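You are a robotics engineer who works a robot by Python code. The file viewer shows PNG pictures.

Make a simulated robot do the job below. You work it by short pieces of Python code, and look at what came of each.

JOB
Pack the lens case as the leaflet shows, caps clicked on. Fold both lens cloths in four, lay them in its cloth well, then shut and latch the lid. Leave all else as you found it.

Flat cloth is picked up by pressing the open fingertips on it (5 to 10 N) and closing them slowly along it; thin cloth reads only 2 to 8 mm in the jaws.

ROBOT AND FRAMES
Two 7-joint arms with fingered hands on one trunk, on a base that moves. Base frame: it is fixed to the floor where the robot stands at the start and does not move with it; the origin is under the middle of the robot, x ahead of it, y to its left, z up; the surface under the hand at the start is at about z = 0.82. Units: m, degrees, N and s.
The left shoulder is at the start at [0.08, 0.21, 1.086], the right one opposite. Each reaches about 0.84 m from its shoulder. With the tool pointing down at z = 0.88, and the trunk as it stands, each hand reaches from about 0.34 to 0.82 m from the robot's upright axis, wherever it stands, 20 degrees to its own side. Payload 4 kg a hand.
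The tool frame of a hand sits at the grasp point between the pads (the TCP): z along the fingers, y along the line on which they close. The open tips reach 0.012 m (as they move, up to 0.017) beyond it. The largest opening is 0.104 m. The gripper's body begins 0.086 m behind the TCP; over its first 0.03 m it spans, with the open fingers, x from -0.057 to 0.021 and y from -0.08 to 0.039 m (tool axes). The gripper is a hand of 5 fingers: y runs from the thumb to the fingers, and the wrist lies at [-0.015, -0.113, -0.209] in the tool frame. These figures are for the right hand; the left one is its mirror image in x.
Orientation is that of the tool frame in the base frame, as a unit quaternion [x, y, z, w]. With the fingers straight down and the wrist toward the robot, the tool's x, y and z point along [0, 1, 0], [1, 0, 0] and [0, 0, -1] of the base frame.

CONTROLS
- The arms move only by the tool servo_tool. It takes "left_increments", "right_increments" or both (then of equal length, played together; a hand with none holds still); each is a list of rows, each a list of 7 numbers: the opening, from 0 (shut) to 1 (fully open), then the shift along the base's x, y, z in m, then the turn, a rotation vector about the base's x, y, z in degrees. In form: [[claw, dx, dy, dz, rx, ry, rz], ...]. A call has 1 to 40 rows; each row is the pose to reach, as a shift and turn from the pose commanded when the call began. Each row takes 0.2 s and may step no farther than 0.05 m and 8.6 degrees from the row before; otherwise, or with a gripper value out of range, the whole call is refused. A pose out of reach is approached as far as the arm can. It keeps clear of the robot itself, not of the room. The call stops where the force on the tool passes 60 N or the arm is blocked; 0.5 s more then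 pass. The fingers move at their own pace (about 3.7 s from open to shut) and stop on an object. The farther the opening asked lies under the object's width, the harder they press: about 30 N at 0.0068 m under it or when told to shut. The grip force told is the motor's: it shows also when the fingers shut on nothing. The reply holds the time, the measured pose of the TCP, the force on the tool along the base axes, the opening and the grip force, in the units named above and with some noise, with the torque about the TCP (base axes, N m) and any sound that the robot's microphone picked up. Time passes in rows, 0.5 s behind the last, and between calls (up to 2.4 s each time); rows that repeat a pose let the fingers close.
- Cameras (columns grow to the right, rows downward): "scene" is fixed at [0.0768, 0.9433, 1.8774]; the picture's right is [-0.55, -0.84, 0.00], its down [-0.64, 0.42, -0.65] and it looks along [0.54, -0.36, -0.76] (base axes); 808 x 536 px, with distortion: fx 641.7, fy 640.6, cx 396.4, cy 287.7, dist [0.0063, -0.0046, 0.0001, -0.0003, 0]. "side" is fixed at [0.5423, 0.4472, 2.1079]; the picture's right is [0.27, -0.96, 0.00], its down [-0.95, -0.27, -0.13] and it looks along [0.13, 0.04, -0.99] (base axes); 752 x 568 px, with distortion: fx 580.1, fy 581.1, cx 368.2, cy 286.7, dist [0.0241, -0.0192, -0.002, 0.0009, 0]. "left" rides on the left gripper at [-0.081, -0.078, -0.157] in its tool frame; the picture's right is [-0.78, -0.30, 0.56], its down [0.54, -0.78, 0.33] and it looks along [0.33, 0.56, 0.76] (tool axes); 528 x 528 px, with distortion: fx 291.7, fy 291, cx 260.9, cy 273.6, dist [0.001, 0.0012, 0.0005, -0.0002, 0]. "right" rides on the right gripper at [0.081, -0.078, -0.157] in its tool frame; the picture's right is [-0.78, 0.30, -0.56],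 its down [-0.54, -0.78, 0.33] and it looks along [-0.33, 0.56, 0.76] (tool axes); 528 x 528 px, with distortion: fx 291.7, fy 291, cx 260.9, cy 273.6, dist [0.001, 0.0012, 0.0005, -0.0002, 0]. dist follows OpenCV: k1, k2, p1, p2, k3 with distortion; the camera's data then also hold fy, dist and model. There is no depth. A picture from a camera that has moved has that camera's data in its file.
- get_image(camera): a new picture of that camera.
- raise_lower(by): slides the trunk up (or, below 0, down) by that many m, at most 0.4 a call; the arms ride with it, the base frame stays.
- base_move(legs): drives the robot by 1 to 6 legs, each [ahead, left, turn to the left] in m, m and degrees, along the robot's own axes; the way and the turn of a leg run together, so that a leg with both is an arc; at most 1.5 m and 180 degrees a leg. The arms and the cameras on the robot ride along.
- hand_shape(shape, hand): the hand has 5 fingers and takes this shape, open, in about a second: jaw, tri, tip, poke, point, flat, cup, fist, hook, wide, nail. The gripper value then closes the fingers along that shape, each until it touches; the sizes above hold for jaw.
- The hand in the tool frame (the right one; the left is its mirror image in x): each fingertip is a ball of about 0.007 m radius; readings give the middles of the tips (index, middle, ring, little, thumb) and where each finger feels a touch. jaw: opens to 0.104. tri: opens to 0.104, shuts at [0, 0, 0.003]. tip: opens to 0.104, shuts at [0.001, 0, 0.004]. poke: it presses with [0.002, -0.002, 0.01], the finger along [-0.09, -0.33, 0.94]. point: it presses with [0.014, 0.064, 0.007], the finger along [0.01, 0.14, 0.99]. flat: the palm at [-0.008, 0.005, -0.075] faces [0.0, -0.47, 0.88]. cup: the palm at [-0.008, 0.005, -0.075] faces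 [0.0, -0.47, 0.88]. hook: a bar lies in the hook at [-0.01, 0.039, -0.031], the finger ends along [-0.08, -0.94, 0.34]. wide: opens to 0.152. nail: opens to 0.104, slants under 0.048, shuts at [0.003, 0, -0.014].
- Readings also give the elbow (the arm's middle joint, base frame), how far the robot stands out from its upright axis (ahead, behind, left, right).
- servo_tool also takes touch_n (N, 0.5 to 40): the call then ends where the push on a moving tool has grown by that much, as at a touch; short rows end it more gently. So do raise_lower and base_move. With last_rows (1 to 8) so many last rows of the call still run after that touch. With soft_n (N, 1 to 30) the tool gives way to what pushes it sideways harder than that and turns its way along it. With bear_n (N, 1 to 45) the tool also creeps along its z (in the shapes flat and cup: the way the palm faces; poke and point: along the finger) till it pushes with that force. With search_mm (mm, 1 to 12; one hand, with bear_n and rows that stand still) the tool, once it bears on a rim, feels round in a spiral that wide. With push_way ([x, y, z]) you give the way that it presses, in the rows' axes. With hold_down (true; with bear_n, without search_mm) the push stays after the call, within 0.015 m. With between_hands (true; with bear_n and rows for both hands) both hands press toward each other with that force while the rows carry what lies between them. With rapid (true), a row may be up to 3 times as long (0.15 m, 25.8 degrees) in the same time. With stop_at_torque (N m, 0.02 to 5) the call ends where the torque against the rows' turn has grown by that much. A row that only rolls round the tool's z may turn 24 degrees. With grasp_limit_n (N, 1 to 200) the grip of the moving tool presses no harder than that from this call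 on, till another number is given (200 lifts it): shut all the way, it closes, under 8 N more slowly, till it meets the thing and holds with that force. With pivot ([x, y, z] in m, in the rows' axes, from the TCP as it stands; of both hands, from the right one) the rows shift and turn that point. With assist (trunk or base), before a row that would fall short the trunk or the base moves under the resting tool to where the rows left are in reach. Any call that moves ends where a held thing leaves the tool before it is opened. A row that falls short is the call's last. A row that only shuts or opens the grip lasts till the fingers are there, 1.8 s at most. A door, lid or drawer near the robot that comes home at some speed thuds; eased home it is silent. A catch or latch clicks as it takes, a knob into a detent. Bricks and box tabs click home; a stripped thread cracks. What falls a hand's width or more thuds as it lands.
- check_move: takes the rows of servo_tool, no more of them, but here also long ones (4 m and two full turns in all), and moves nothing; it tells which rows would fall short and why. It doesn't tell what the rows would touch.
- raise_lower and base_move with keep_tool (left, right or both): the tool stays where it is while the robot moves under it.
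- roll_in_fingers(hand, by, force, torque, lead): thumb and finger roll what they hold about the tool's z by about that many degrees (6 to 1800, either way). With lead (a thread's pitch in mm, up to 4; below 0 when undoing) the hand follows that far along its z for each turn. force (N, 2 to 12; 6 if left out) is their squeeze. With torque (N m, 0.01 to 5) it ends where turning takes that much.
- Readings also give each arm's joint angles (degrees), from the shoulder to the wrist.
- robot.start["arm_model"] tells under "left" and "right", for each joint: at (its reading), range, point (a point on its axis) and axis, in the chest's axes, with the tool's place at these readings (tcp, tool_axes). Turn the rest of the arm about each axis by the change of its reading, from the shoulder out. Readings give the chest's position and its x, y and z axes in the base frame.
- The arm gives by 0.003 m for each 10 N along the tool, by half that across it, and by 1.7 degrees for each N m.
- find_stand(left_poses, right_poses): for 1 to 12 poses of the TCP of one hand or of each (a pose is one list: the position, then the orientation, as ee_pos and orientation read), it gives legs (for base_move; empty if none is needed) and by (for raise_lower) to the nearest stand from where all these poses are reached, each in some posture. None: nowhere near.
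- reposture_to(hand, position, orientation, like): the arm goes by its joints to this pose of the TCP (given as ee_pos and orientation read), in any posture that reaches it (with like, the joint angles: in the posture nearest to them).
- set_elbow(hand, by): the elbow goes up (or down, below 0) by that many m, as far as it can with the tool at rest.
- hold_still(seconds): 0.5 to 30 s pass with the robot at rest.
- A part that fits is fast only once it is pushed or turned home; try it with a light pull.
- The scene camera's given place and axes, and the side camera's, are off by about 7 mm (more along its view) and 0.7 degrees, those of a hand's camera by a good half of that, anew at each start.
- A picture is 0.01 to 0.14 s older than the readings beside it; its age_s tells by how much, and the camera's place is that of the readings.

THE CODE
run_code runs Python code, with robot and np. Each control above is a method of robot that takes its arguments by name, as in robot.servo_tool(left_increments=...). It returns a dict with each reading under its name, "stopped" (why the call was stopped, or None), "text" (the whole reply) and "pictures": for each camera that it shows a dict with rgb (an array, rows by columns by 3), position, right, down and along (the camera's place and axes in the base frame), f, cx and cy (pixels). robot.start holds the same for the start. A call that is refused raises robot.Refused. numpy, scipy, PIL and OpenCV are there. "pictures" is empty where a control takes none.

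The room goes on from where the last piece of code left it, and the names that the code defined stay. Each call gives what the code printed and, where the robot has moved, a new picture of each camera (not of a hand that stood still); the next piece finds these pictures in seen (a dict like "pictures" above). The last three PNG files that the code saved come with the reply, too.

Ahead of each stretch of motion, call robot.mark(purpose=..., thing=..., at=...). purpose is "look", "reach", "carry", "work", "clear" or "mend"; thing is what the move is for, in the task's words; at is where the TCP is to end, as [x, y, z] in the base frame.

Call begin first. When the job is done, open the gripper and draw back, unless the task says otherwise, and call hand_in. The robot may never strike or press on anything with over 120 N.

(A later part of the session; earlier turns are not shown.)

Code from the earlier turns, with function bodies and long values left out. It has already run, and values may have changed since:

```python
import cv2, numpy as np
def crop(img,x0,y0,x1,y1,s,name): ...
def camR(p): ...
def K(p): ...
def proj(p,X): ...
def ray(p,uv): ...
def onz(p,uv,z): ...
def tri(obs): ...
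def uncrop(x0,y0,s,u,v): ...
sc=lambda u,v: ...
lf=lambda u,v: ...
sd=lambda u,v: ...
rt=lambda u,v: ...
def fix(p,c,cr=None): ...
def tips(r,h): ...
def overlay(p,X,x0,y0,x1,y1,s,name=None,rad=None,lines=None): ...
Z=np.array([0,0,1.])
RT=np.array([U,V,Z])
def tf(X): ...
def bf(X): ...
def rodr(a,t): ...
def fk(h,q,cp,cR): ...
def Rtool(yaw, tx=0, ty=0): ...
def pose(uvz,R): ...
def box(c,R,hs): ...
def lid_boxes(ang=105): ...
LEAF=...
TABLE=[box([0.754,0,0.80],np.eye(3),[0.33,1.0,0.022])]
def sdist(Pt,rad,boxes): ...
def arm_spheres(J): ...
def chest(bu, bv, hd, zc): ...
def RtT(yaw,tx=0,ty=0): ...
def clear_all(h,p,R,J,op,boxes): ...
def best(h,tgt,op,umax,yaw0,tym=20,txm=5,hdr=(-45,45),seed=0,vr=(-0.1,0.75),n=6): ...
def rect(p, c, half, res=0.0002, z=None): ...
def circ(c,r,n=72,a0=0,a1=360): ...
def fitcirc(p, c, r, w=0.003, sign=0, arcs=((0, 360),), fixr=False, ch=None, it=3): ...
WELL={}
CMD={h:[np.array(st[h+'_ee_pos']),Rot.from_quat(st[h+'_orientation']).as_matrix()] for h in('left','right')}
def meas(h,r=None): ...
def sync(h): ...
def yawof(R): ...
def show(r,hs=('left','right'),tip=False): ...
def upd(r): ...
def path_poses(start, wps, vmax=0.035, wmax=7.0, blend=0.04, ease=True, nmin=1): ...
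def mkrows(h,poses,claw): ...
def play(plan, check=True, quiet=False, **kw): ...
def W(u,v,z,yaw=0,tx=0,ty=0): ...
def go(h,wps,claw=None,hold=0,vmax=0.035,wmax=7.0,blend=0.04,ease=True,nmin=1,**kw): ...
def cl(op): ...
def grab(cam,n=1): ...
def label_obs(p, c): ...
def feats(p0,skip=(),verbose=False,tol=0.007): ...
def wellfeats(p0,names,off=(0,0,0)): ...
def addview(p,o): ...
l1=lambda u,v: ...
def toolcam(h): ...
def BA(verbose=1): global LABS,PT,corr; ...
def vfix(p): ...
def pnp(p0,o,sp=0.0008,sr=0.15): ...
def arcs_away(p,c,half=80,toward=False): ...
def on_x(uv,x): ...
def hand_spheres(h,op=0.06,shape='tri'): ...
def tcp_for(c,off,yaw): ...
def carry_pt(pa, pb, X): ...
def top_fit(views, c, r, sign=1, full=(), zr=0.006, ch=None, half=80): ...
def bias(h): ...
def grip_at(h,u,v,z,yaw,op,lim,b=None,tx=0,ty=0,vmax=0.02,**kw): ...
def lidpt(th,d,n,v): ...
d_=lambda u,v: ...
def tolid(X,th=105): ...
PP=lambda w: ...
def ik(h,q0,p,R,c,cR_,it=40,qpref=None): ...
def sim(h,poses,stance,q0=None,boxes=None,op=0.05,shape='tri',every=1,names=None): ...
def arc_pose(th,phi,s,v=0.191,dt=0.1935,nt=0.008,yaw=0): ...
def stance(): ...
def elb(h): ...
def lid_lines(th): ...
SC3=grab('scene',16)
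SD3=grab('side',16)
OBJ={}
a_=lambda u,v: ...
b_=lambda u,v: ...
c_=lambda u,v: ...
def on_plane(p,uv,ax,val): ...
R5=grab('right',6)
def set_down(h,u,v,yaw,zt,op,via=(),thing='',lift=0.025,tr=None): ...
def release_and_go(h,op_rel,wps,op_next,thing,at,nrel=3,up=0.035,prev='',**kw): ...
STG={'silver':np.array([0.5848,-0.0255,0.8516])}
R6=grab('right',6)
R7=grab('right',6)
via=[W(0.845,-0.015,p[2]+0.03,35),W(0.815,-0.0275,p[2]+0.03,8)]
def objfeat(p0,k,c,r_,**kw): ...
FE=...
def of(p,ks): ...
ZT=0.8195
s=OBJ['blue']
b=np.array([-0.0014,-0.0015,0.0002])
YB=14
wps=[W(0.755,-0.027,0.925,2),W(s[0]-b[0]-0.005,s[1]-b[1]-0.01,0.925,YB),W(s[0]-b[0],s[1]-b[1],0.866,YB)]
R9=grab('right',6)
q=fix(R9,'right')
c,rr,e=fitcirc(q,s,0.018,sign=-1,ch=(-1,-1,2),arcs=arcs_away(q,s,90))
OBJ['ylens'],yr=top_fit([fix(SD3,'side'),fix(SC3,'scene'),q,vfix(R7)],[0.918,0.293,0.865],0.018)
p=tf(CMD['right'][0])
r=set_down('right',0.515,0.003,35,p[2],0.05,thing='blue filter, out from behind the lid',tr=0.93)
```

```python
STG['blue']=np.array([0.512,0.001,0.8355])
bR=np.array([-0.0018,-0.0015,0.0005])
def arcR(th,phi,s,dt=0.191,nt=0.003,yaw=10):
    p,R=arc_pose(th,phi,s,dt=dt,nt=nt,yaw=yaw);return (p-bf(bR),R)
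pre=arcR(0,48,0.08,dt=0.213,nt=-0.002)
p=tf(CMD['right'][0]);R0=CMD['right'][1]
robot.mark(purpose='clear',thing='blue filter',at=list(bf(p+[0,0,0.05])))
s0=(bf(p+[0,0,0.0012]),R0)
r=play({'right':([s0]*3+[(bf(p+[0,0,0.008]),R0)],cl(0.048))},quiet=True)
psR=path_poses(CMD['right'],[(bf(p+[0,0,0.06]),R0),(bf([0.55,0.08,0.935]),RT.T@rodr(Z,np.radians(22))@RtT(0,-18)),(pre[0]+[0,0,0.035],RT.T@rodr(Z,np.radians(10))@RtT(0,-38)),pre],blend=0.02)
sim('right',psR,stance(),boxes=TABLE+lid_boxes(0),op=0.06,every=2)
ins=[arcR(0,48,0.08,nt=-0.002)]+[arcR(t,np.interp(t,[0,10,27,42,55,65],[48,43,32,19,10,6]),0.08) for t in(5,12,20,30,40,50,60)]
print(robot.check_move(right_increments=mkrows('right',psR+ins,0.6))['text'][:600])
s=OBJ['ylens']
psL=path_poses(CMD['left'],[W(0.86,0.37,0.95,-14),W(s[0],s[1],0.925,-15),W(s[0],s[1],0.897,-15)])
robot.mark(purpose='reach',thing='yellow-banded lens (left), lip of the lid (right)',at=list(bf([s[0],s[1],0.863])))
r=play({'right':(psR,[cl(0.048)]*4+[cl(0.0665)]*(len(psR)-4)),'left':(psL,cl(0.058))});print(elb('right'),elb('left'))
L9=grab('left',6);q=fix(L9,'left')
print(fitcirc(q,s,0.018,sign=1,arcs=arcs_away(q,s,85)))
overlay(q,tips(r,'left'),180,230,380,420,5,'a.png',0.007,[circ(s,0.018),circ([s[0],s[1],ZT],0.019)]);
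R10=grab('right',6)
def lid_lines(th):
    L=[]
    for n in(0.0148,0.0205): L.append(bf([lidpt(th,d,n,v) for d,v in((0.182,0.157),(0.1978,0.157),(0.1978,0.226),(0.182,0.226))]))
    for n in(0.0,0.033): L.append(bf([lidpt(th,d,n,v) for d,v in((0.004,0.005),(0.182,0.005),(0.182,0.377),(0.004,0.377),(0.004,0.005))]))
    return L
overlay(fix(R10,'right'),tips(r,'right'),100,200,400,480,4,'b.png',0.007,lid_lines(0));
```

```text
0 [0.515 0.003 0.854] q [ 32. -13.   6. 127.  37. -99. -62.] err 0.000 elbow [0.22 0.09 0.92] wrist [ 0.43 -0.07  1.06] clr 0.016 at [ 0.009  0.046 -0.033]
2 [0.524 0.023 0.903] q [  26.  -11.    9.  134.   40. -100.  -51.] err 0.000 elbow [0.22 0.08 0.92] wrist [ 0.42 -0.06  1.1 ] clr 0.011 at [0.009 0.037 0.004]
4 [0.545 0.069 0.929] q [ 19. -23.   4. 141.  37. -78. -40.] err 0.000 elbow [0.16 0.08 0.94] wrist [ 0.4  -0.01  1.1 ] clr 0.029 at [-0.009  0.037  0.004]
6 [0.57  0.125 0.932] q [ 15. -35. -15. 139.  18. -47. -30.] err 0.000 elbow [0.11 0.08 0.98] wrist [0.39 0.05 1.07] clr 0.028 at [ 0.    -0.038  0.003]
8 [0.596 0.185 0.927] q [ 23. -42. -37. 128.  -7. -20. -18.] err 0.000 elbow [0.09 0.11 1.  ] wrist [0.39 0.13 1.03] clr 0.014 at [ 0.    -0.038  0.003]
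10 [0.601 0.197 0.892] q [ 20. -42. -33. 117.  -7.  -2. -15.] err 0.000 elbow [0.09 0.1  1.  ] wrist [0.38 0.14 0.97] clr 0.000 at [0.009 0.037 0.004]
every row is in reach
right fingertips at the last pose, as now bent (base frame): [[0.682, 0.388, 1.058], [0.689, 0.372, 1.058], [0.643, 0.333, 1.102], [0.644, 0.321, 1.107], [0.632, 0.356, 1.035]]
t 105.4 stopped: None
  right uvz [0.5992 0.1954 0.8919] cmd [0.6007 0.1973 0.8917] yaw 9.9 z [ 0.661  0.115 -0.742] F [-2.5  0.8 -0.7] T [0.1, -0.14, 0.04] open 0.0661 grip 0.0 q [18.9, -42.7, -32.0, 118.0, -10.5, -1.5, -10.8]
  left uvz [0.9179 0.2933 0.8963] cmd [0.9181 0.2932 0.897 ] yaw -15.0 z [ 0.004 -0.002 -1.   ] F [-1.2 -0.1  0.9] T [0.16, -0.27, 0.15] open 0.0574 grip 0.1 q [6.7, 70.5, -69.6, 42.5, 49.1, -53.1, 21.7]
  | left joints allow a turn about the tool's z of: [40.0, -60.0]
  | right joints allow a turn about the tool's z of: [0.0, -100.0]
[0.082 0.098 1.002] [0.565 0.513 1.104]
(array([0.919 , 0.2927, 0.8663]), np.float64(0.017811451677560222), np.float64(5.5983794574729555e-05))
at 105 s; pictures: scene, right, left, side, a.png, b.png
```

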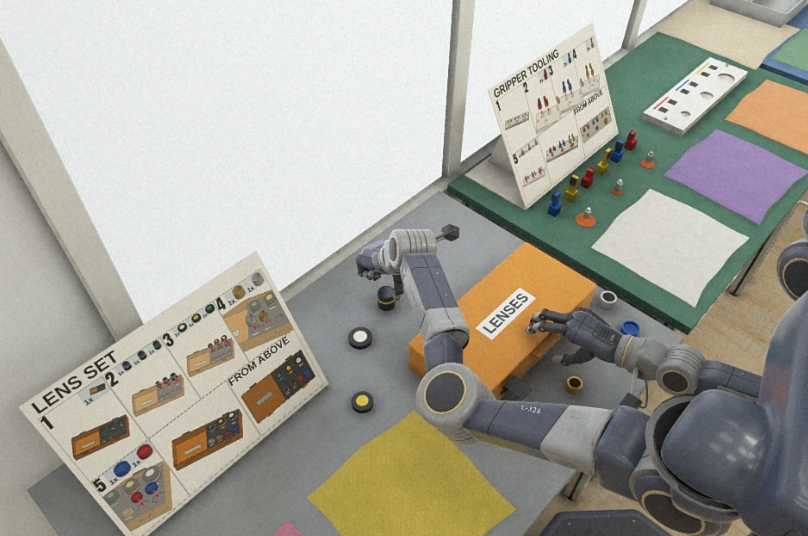

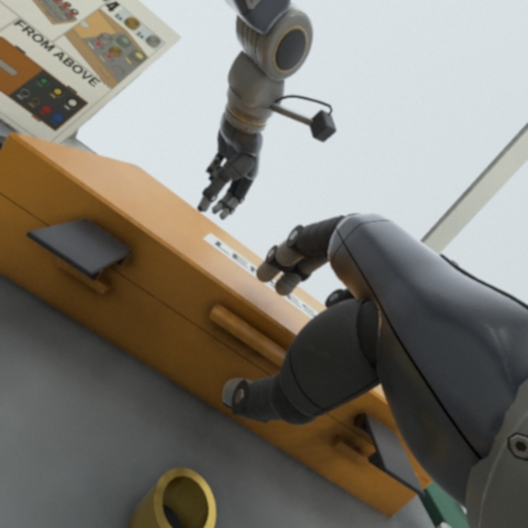

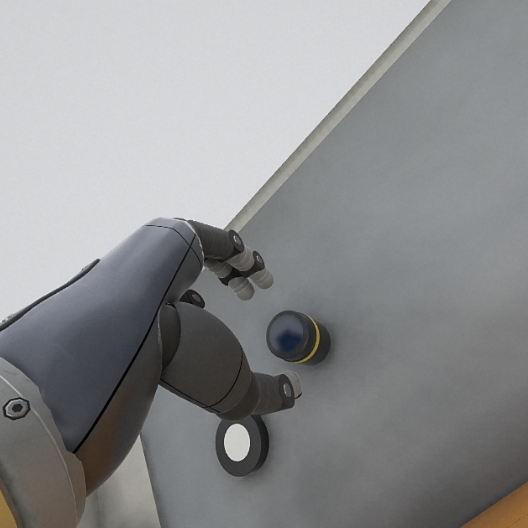

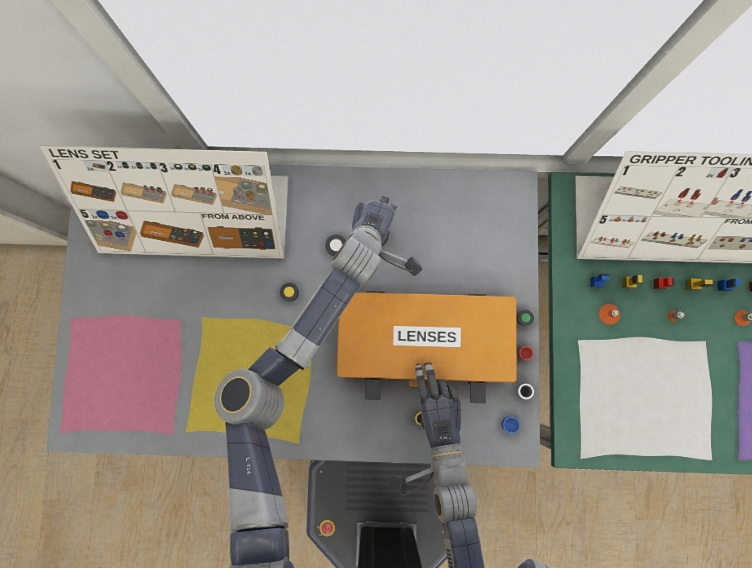

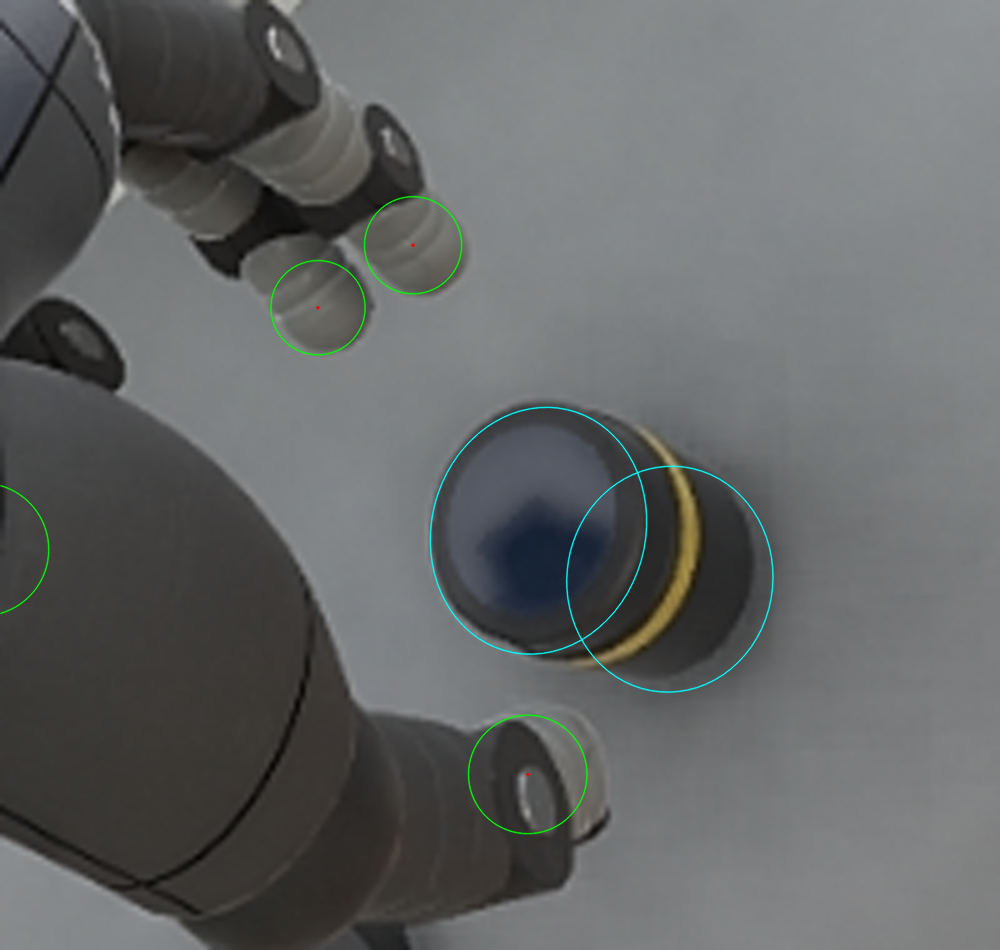

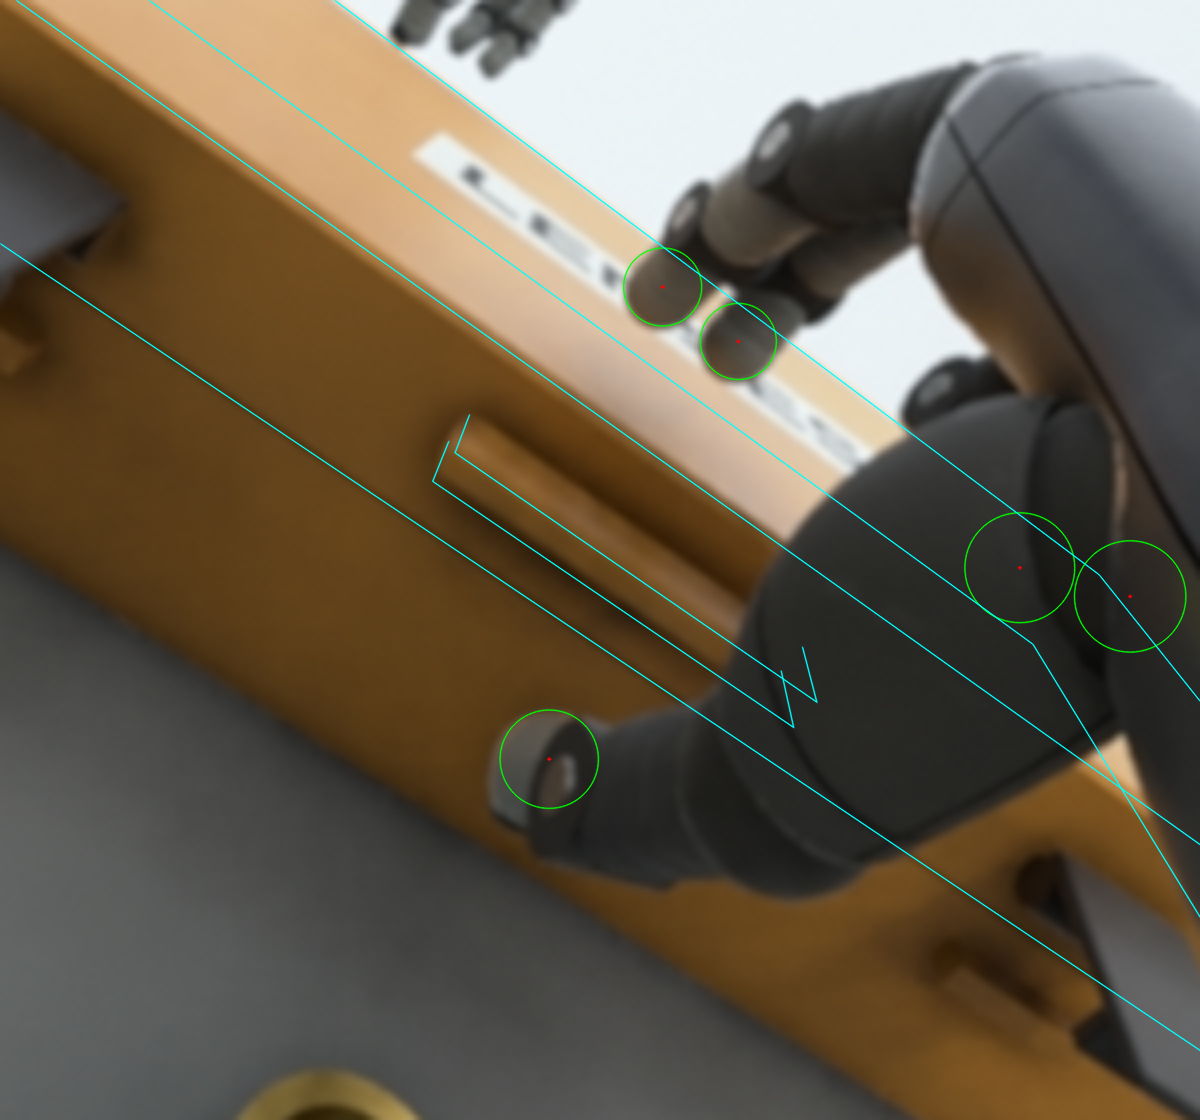

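```python
s=np.array([0.9189,0.2928,0.8655])
r=grip_at('left',s[0]+0.0004,s[1]+0.0004,0.8625,-15,0.052,15,b=np.array([-0.0002,0.0,-0.0004]))
assert 0.025<r['left_opening']<0.04
L10=grab('left',6);qa=fix(L10,'left');q9=fix(L9,'left')
YB_=dict(sign=-1,ch=(1,1,-2),fixr=True)
b1=fitcirc(q9,[s[0],s[1],0.849],0.019,arcs=arcs_away(q9,s,50,True),**YB_)[0];b2=fitcirc(qa,[s[0],s[1],0.849],0.019,arcs=arcs_away(qa,s,50,True),**YB_)[0]
print(b1,b2)
axY=s+(b2-b1);bY=b2;print(axY)
p=tf(CMD['left'][0])
robot.mark(purpose='carry',thing='yellow-banded lens, clear of the lid',at=list(bf([0.70,0.48,0.95])))
r=go('left',[W(p[0],p[1],0.955,-15),W(0.70,0.48,0.955,-28)],0,blend=0.03);print(elb('left'))
```

```text
t 108.4 stopped: None
  left uvz [0.9194 0.2938 0.8626] cmd [0.9195 0.2932 0.8629] yaw -15.0 z [ 0.004 -0.002 -1.   ] F [-2.1 -0.7 -0.9] T [0.28, -0.46, 0.28] open 0.03 grip 14.6 q [5.1, 67.8, -69.3, 38.4, 48.3, -48.9, 20.3]
  | left_mean force: [-1.98, -1.18, -0.86]
  | right_mean force: [-2.63, 0.28, -0.74]
  | left joints allow a turn about the tool's z of: [40.0, -50.0]
[[-0.0092, 0.0211, 0.004], [0.0081, 0.0205, 0.0036], [0.0251, -0.0069, -0.0618], [0.0352, -0.0079, -0.067], [-0.0001, -0.0233, 0.0033]]
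[0.9194 0.2928 0.849 ] [0.9182 0.2927 0.849 ]
[0.9177 0.2927 0.8655]
t 111.9 stopped: None
  left uvz [0.6994 0.4806 0.955 ] cmd [0.7   0.48  0.955] yaw -28.0 z [-0.001 -0.003 -1.   ] F [-1.3 -0.1 -1.6] T [0.13, -0.25, 0.21] open 0.0296 grip 14.8 q [66.3, 59.9, -76.2, 105.5, 61.4, -72.5, 2.4]
  | left joints allow a turn about the tool's z of: [170.0, -160.0]
[0.372 0.703 1.057]
at 112 s; pictures: scene, left, side
```

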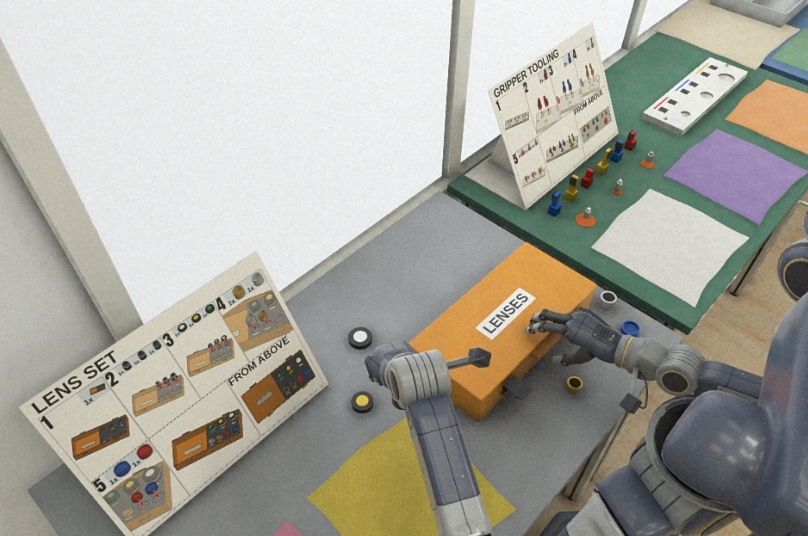

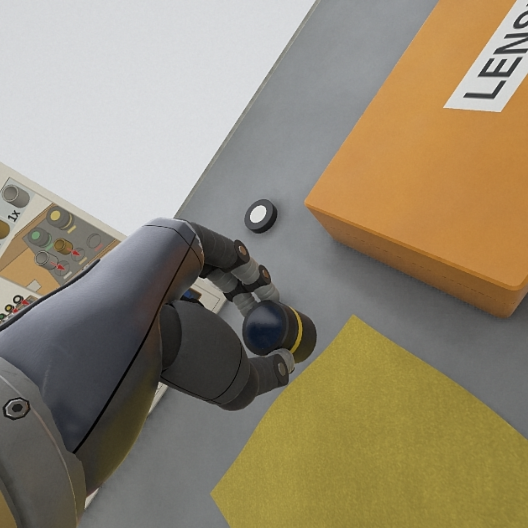

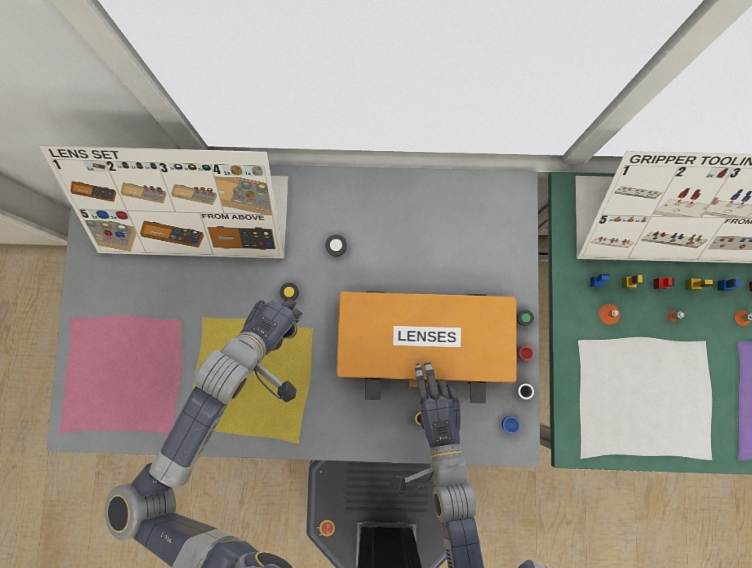

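```python
robot.mark(purpose='work',thing='lid: open it again',at=list(arcR(105,-3,0.026)[0]))
PHI=lambda t:np.interp(t,[0,10,20,35,50,65,105],[48,40,32,21,12,6,-3])
ps=[arcR(0,48,0.08,dt=d,nt=-0.002) for d in(0.205,0.197,0.1925,0.191)]
ths=[1,2.5,4.5,7,10.5,14.5,19,24,29,34,39,43,46,47.5]
ps+=[arcR(t,PHI(t),0.08,nt=0.0,dt=0.191) for t in ths]
r=play({'right':(ps,None)});print(r['right_fingertips'],elb('right'),tolid(tips(r,'right')[4],47.5))
R11=grab('right',4)
overlay(fix(R11,'right'),tips(r,'right'),100,200,400,480,4,'b.png',0.007,lid_lines(45));
```

```text
t 116.4 stopped: None
  right uvz [0.6888 0.1972 1.0275] cmd [0.6904 0.1983 1.0275] yaw 10.0 z [ 0.477  0.085 -0.875] F [-1.9  0.3 -3.1] T [0.12, -0.31, -0.08] open 0.0654 grip 0.1 q [25.5, 24.0, -60.8, 126.6, -11.4, -80.2, 30.9]
  | right joints allow a turn about the tool's z of: [210.0, -250.0]
[[0.0088, 0.0404, 0.004], [-0.0092, 0.0398, 0.0037], [-0.0255, -0.008, -0.0548], [-0.0368, -0.0076, -0.0626], [-0.0002, -0.0411, 0.0028]] [ 0.386 -0.024  0.932] [ 0.1909 -0.0012  0.191 ]
at 116 s; pictures: scene, right, side, b.png
```

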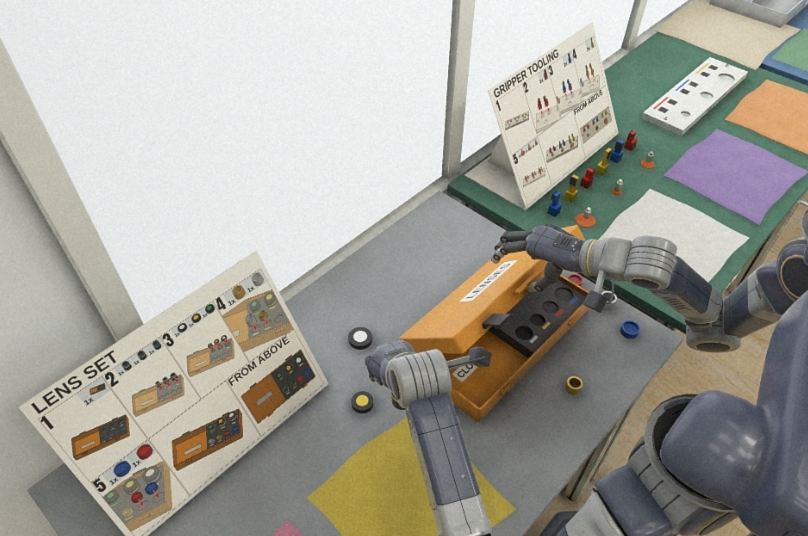

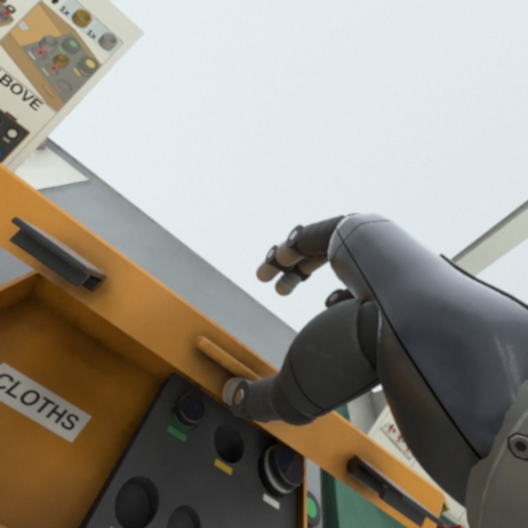

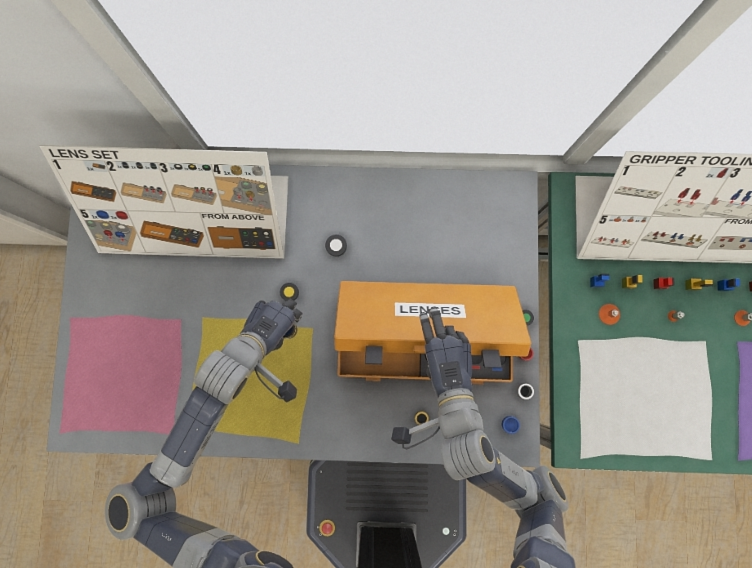

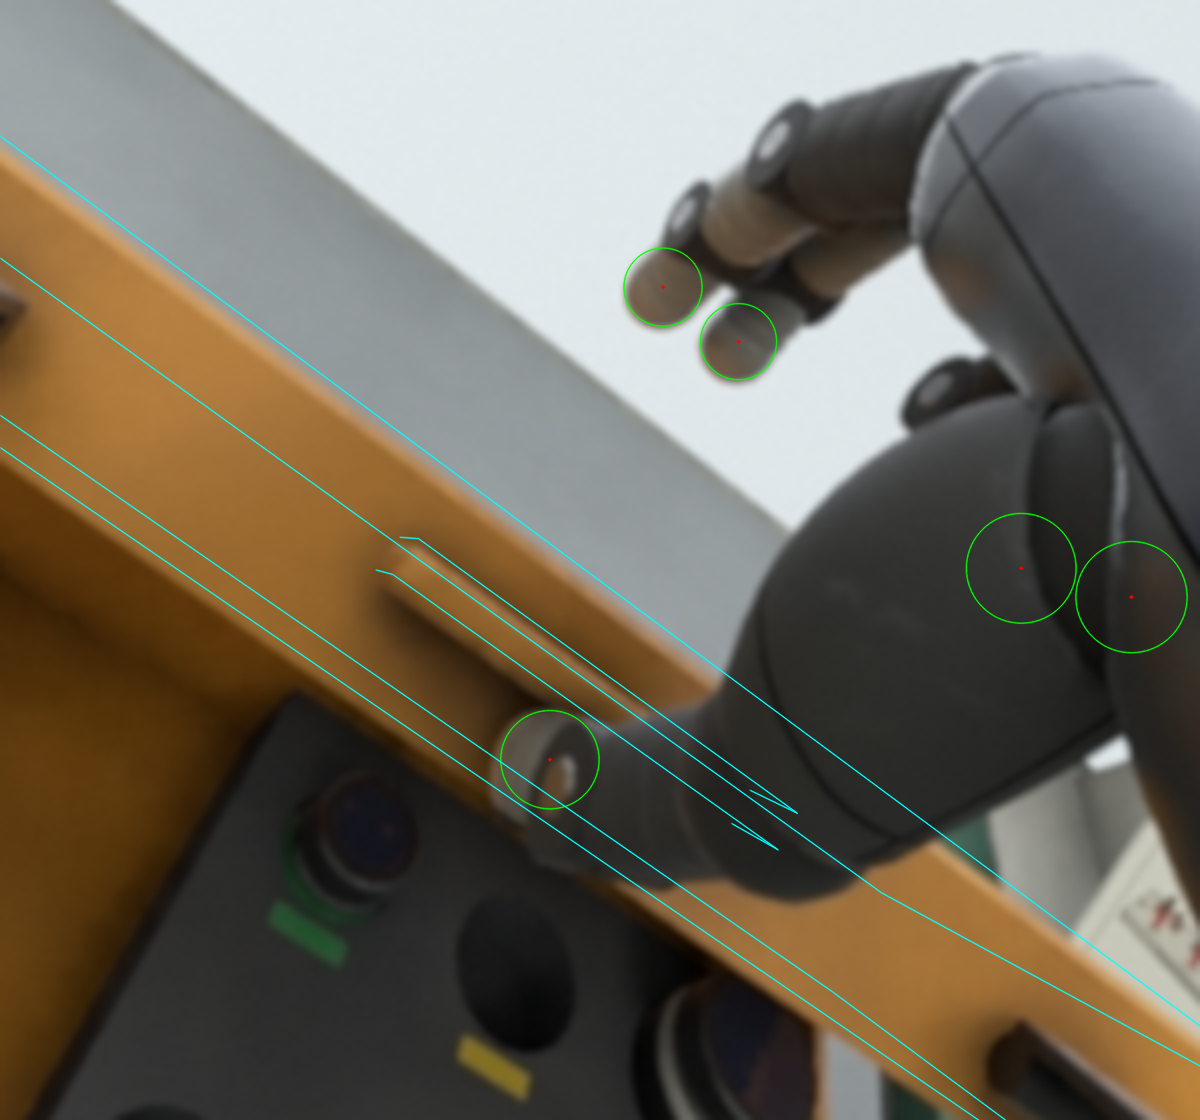

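```python
ths=np.array([49,51.5,55,59,63,67,71,75,79,83,87,91,94.5,97.5,100,102,103.5,104.5,105])
ss=np.maximum(0.08-0.005*np.arange(1,len(ths)+1),0.026)
ps=[arcR(t,PHI(t),s_,nt=np.interp(t,[47.5,75,105],[0,0.005,0.0075]),dt=np.interp(t,[47.5,80],[0.191,0.192])) for t,s_ in zip(ths,ss)]
r=play({'right':(ps,[cl(s_-0.0135) for s_ in ss])});print(r['right_fingertips'],elb('right'))
R12=grab('right',4)
overlay(fix(R12,'right'),tips(r,'right'),100,200,400,480,4,'b.png',0.007,lid_lines(105));
```

```text
t 120.7 stopped: None
  right uvz [0.8546 0.1942 1.049 ] cmd [0.8565 0.1948 1.0484] yaw 10.2 z [-0.205 -0.034 -0.978] F [-2.6  0.4 -0.5] T [-0.04, -0.2, 0.07] open 0.0148 grip 10.3 q [1.0, 75.2, -34.5, 53.8, 30.4, -95.6, 18.1]
  | right joints allow a turn about the tool's z of: [70.0, -60.0]
[[0.0081, 0.0125, 0.0017], [-0.0094, 0.0087, 0.002], [-0.0247, -0.0075, -0.0619], [-0.0362, -0.0083, -0.0678], [0.0011, -0.0074, -0.0002]] [0.576 0.024 1.118]
at 121 s; pictures: scene, right, side, b.png
```

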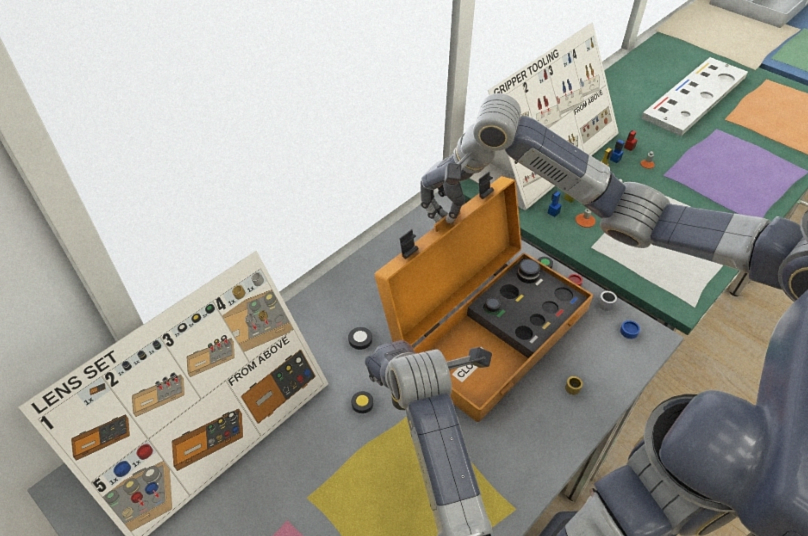

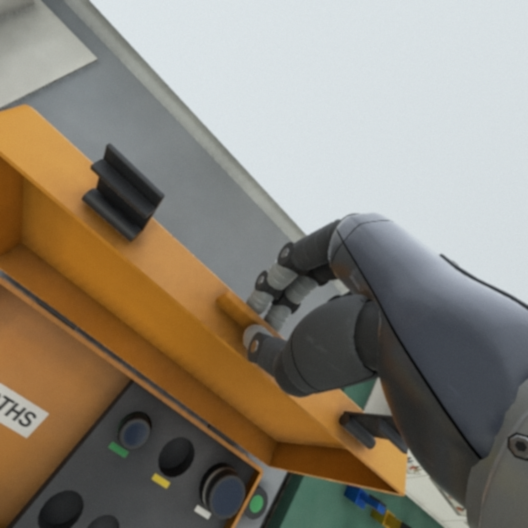

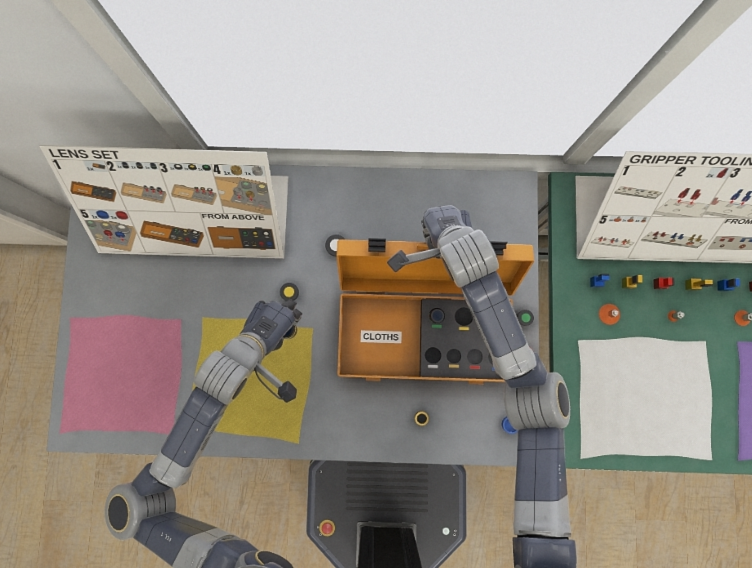

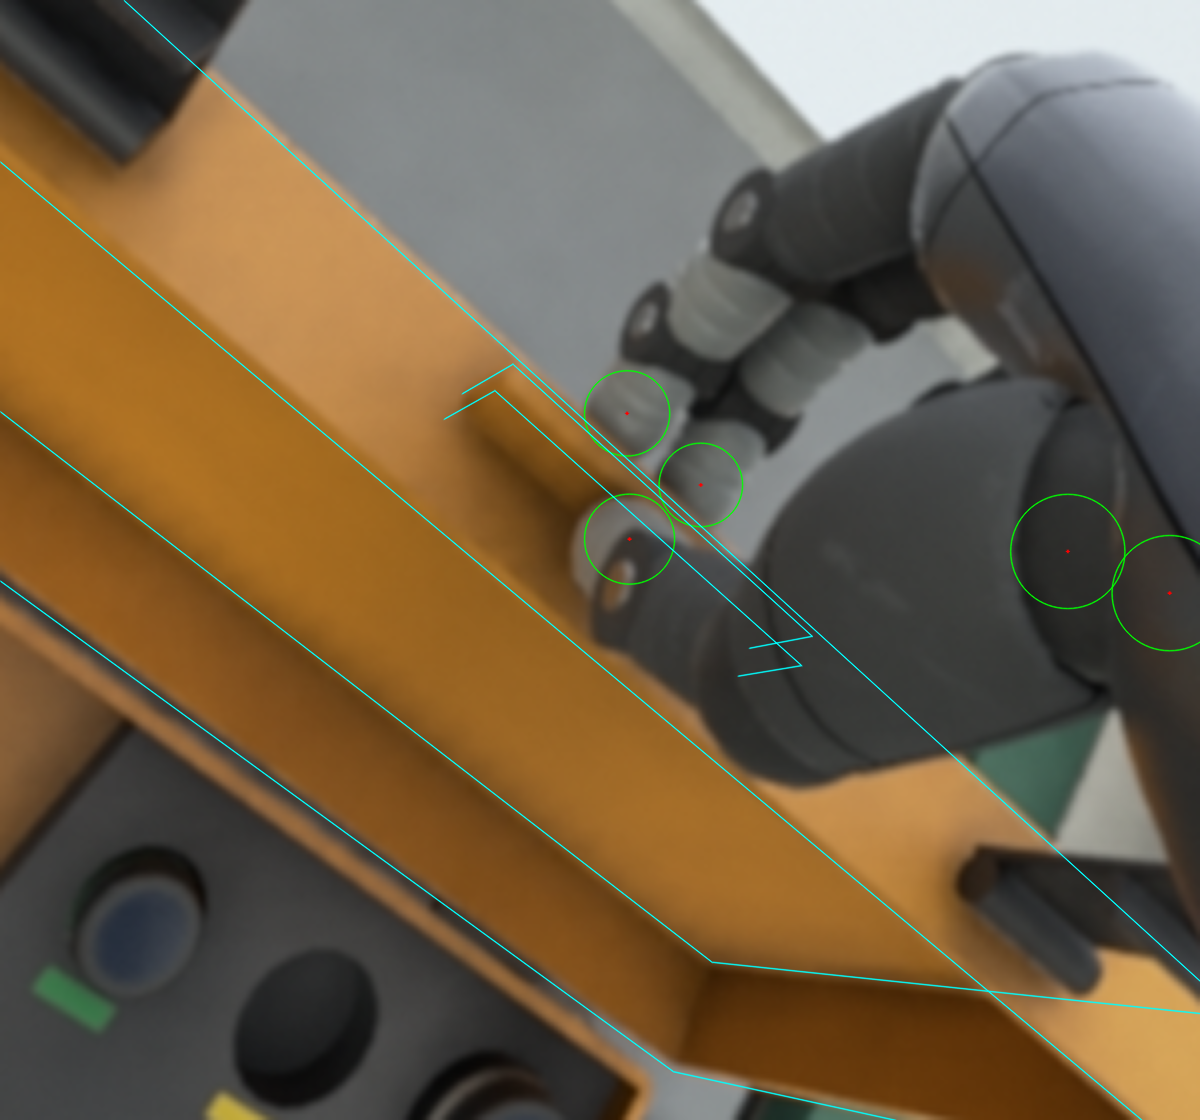

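```python
p0,R0=CMD['right']
robot.mark(purpose='clear',thing='lid',at=list(bf([0.68,-0.19,0.98])))
r=play({'right':([(p0,R0)]*3,cl(0.032))});print(r['right_fingertips'])
SD4=grab('side',8)
o=feats(SD4,verbose=True)
overlay(fix(SD4,'side'),None,320,220,550,400,5,'a.png',None,lid_lines(105)+[circ(c,r_) for c,r_ in WELL.values()]);
```

```text
t 122.3 stopped: None
  right uvz [0.8551 0.1937 1.0486] cmd [0.8565 0.1948 1.0484] yaw 10.2 z [-0.205 -0.034 -0.978] F [-0.1  0.4 -1.2] T [-0.07, -0.16, 0.08] open 0.0334 grip 0.0 q [1.1, 75.2, -34.5, 53.8, 30.3, -95.6, 18.1]
  | left_mean force: [-0.86, -0.42, -1.49]
  | right_mean force: [-0.89, 0.26, -0.79]
  | right joints allow a turn about the tool's z of: [70.0, -60.0]
[[0.0086, 0.0225, 0.0026], [-0.0081, 0.0228, 0.0028], [-0.0247, -0.0069, -0.0554], [-0.0363, -0.0081, -0.0625], [0.0, -0.0233, 0.0023]]
side lab_blue [  3.5 -26.5   0. ] 297
side lab_brass [ 0.1 -0.1  0. ] 138
side lab_green [-0.1  0.1  0. ] 137
side lab_red [-0.  -0.1  0. ] 164
side lab_silver [ 0.1 -0.2  0. ] 130
side lab_yel [-0.  -0.1  0. ] 137
at 122 s; pictures: scene, right, side, a.png
```

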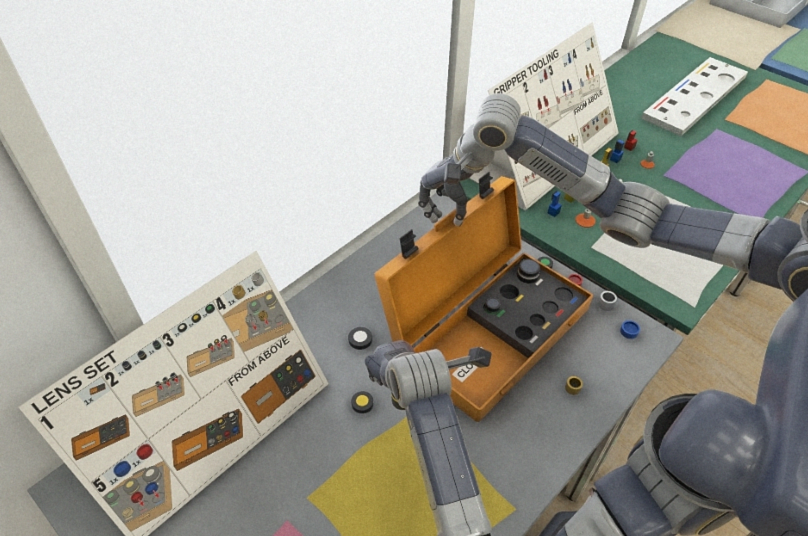

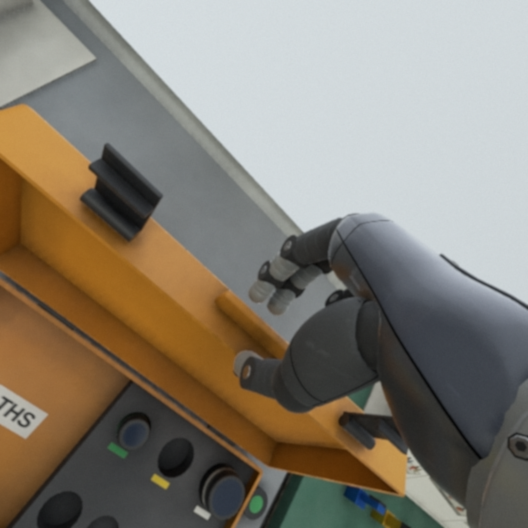

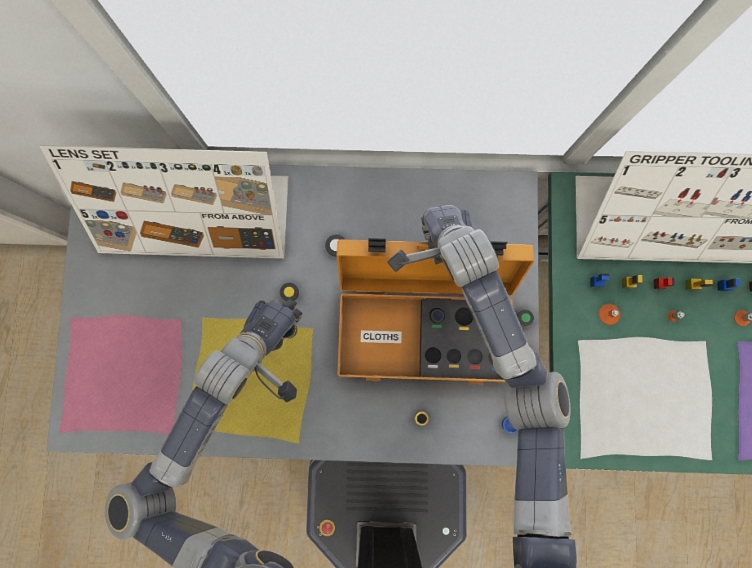

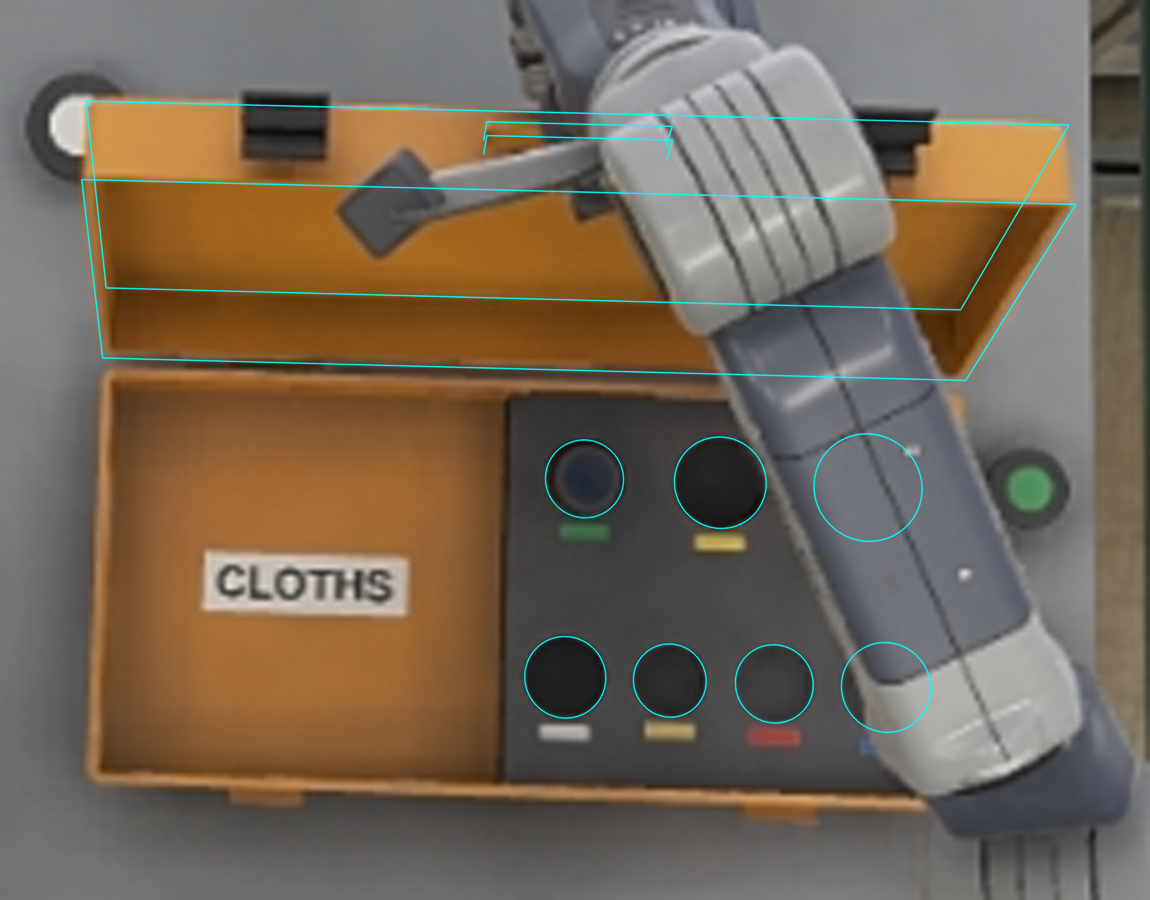

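```python
p0,R0=CMD['right']
psR=path_poses(CMD['right'],[(p0-0.042*R0[:,2],R0),W(0.75,0.16,1.085,8),W(0.68,-0.19,0.99,2)],blend=0.02)
sim('right',psR,stance(),boxes=LEAF+lid_boxes(105),op=0.035,every=2)
qa=fix(L10,'left');pg=tf(L10['position'])
offY=(np.array([0.9194,0.2938])-axY[:2]);Rr=rodr(Z,np.radians(-13))[:2,:2];offY=Rr@offY
w=WELL['yel'][0];t=w[:2]+offY+[0.0005,-0.0005]
psL=path_poses(CMD['left'],[W(t[0]-0.012,t[1]+0.012,0.94,-28),W(t[0],t[1],0.904,-28)],blend=0.025)
psL=[tuple(CMD['left'])]*9+psL
robot.mark(purpose='carry',thing='yellow-banded lens to its well',at=list(bf([t[0],t[1],0.871])))
r=play({'right':(psR,[cl(0.032)]*5+[cl(0.052)]*(len(psR)-5)),'left':(psL,0)});print(elb('left'),elb('right'))
L11=grab('left',6)
o=feats(L11);o.update(wellfeats(L11,['silver','brass','red','blue']));print(o.keys())
addview(L11,o);qb=pnp(L11,o)
bot=carry_pt(qa,qb,[axY[0],axY[1],ZT]);bb=carry_pt(qa,qb,bY)
print('bottom',bot,'well',w,'band',bb,fitcirc(qb,bb,0.019,arcs=arcs_away(qb,bb,50,True),**YB_))
overlay(qb,None,180,230,380,420,6,'a.png',0.007,[circ(c,r_) for c,r_ in WELL.values()]);
```

```text
0 [0.859 0.195 1.063] q [  1.  79. -37.  50.  33. -95.  19.] err 0.000 elbow [0.58 0.02 1.14] wrist [0.8  0.17 1.29] clr 0.009 at [ 0.    -0.026  0.003]
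2 [0.827 0.184 1.088] q [  9.  78. -45.  66.  41. -98.  27.] err 0.000 elbow [ 0.58 -0.02  1.14] wrist [0.75 0.16 1.31] clr 0.015 at [0.009 0.024 0.004]
4 [0.764 0.164 1.085] q [ 25.  79. -59.  92.  50. -96.  43.] err 0.000 elbow [ 0.55 -0.1   1.14] wrist [0.66 0.13 1.3 ] clr 0.052 at [-0.009  0.024  0.004]
6 [0.74  0.11  1.071] q [ 41.  83. -69. 102.  59. -88.  47.] err 0.000 elbow [ 0.51 -0.17  1.17] wrist [0.63 0.08 1.28] clr 0.058 at [-0.009  0.042 -0.033]
8 [0.727 0.046 1.054] q [ 54.  83. -73. 106.  63. -81.  42.] err 0.000 elbow [ 0.45 -0.21  1.17] wrist [0.62 0.02 1.26] clr 0.067 at [ 0.009  0.042 -0.033]
10 [ 0.715 -0.017  1.037] q [ 66.  81. -75. 107.  65. -76.  34.] err 0.000 elbow [ 0.39 -0.24  1.16] wrist [ 0.6  -0.04  1.25] clr 0.074 at [ 0.009  0.042 -0.033]
12 [ 0.702 -0.081  1.02 ] q [ 76.  77. -76. 106.  67. -73.  22.] err 0.000 elbow [ 0.34 -0.25  1.14] wrist [ 0.59 -0.1   1.23] clr 0.106 at [ 0.009  0.042 -0.033]
14 [ 0.689 -0.144  1.002] q [ 84.  72. -74. 101.  68. -72.  10.] err 0.000 elbow [ 0.3  -0.24  1.11] wrist [ 0.58 -0.16  1.21] clr 0.158 at [ 0.009  0.042 -0.033]
16 [ 0.68 -0.19  0.99] q [ 87.  67. -70.  96.  68. -74.  -0.] err 0.000 elbow [ 0.29 -0.24  1.09] wrist [ 0.57 -0.21  1.2 ] clr 0.200 at [ 0.009  0.042 -0.033]
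t 127.9 stopped: None
  right uvz [ 0.6786 -0.1908  0.9906] cmd [ 0.68 -0.19  0.99] yaw 2.0 z [ 0.     0.003 -1.   ] F [-0.6 -0.  -3. ] T [0.29, -0.25, -0.08] open 0.0513 grip 0.0 q [60.4, 42.7, -24.0, 96.8, 39.3, -100.4, -19.5]
  left uvz [0.7422 0.1077 0.9039] cmd [0.7427 0.1076 0.904 ] yaw -28.0 z [ 0.003 -0.001 -1.   ] F [-2.1  1.  -1.4] T [-0.03, -0.48, 0.05] open 0.0289 grip 15.0 q [-4.0, 64.7, -74.4, 70.8, 35.1, -67.6, 45.7]
  | left joints allow a turn about the tool's z of: [90.0, -90.0]
  | right joints allow a turn about the tool's z of: [210.0, -160.0]
[0.558 0.462 1.078] [ 0.378 -0.129  0.978]
dict_keys(['lab_green', 'lab_red', 'lab_white', 'lab_yel', 'w_silver', 'w_brass', 'w_red', 'w_blue'])
pnp 8 [ 0.2 -0.1  0.2] [ 0.11 -0.02  0.04] cost 4.6
bottom [0.74   0.1073 0.8605] well [0.7403 0.1074 0.8522] band [0.7406 0.1071 0.89  ] (array([0.7402, 0.1076, 0.89  ]), 0.019, np.float64(2.4966353919467688e-05))
at 128 s; pictures: scene, right, left, side, a.png
```

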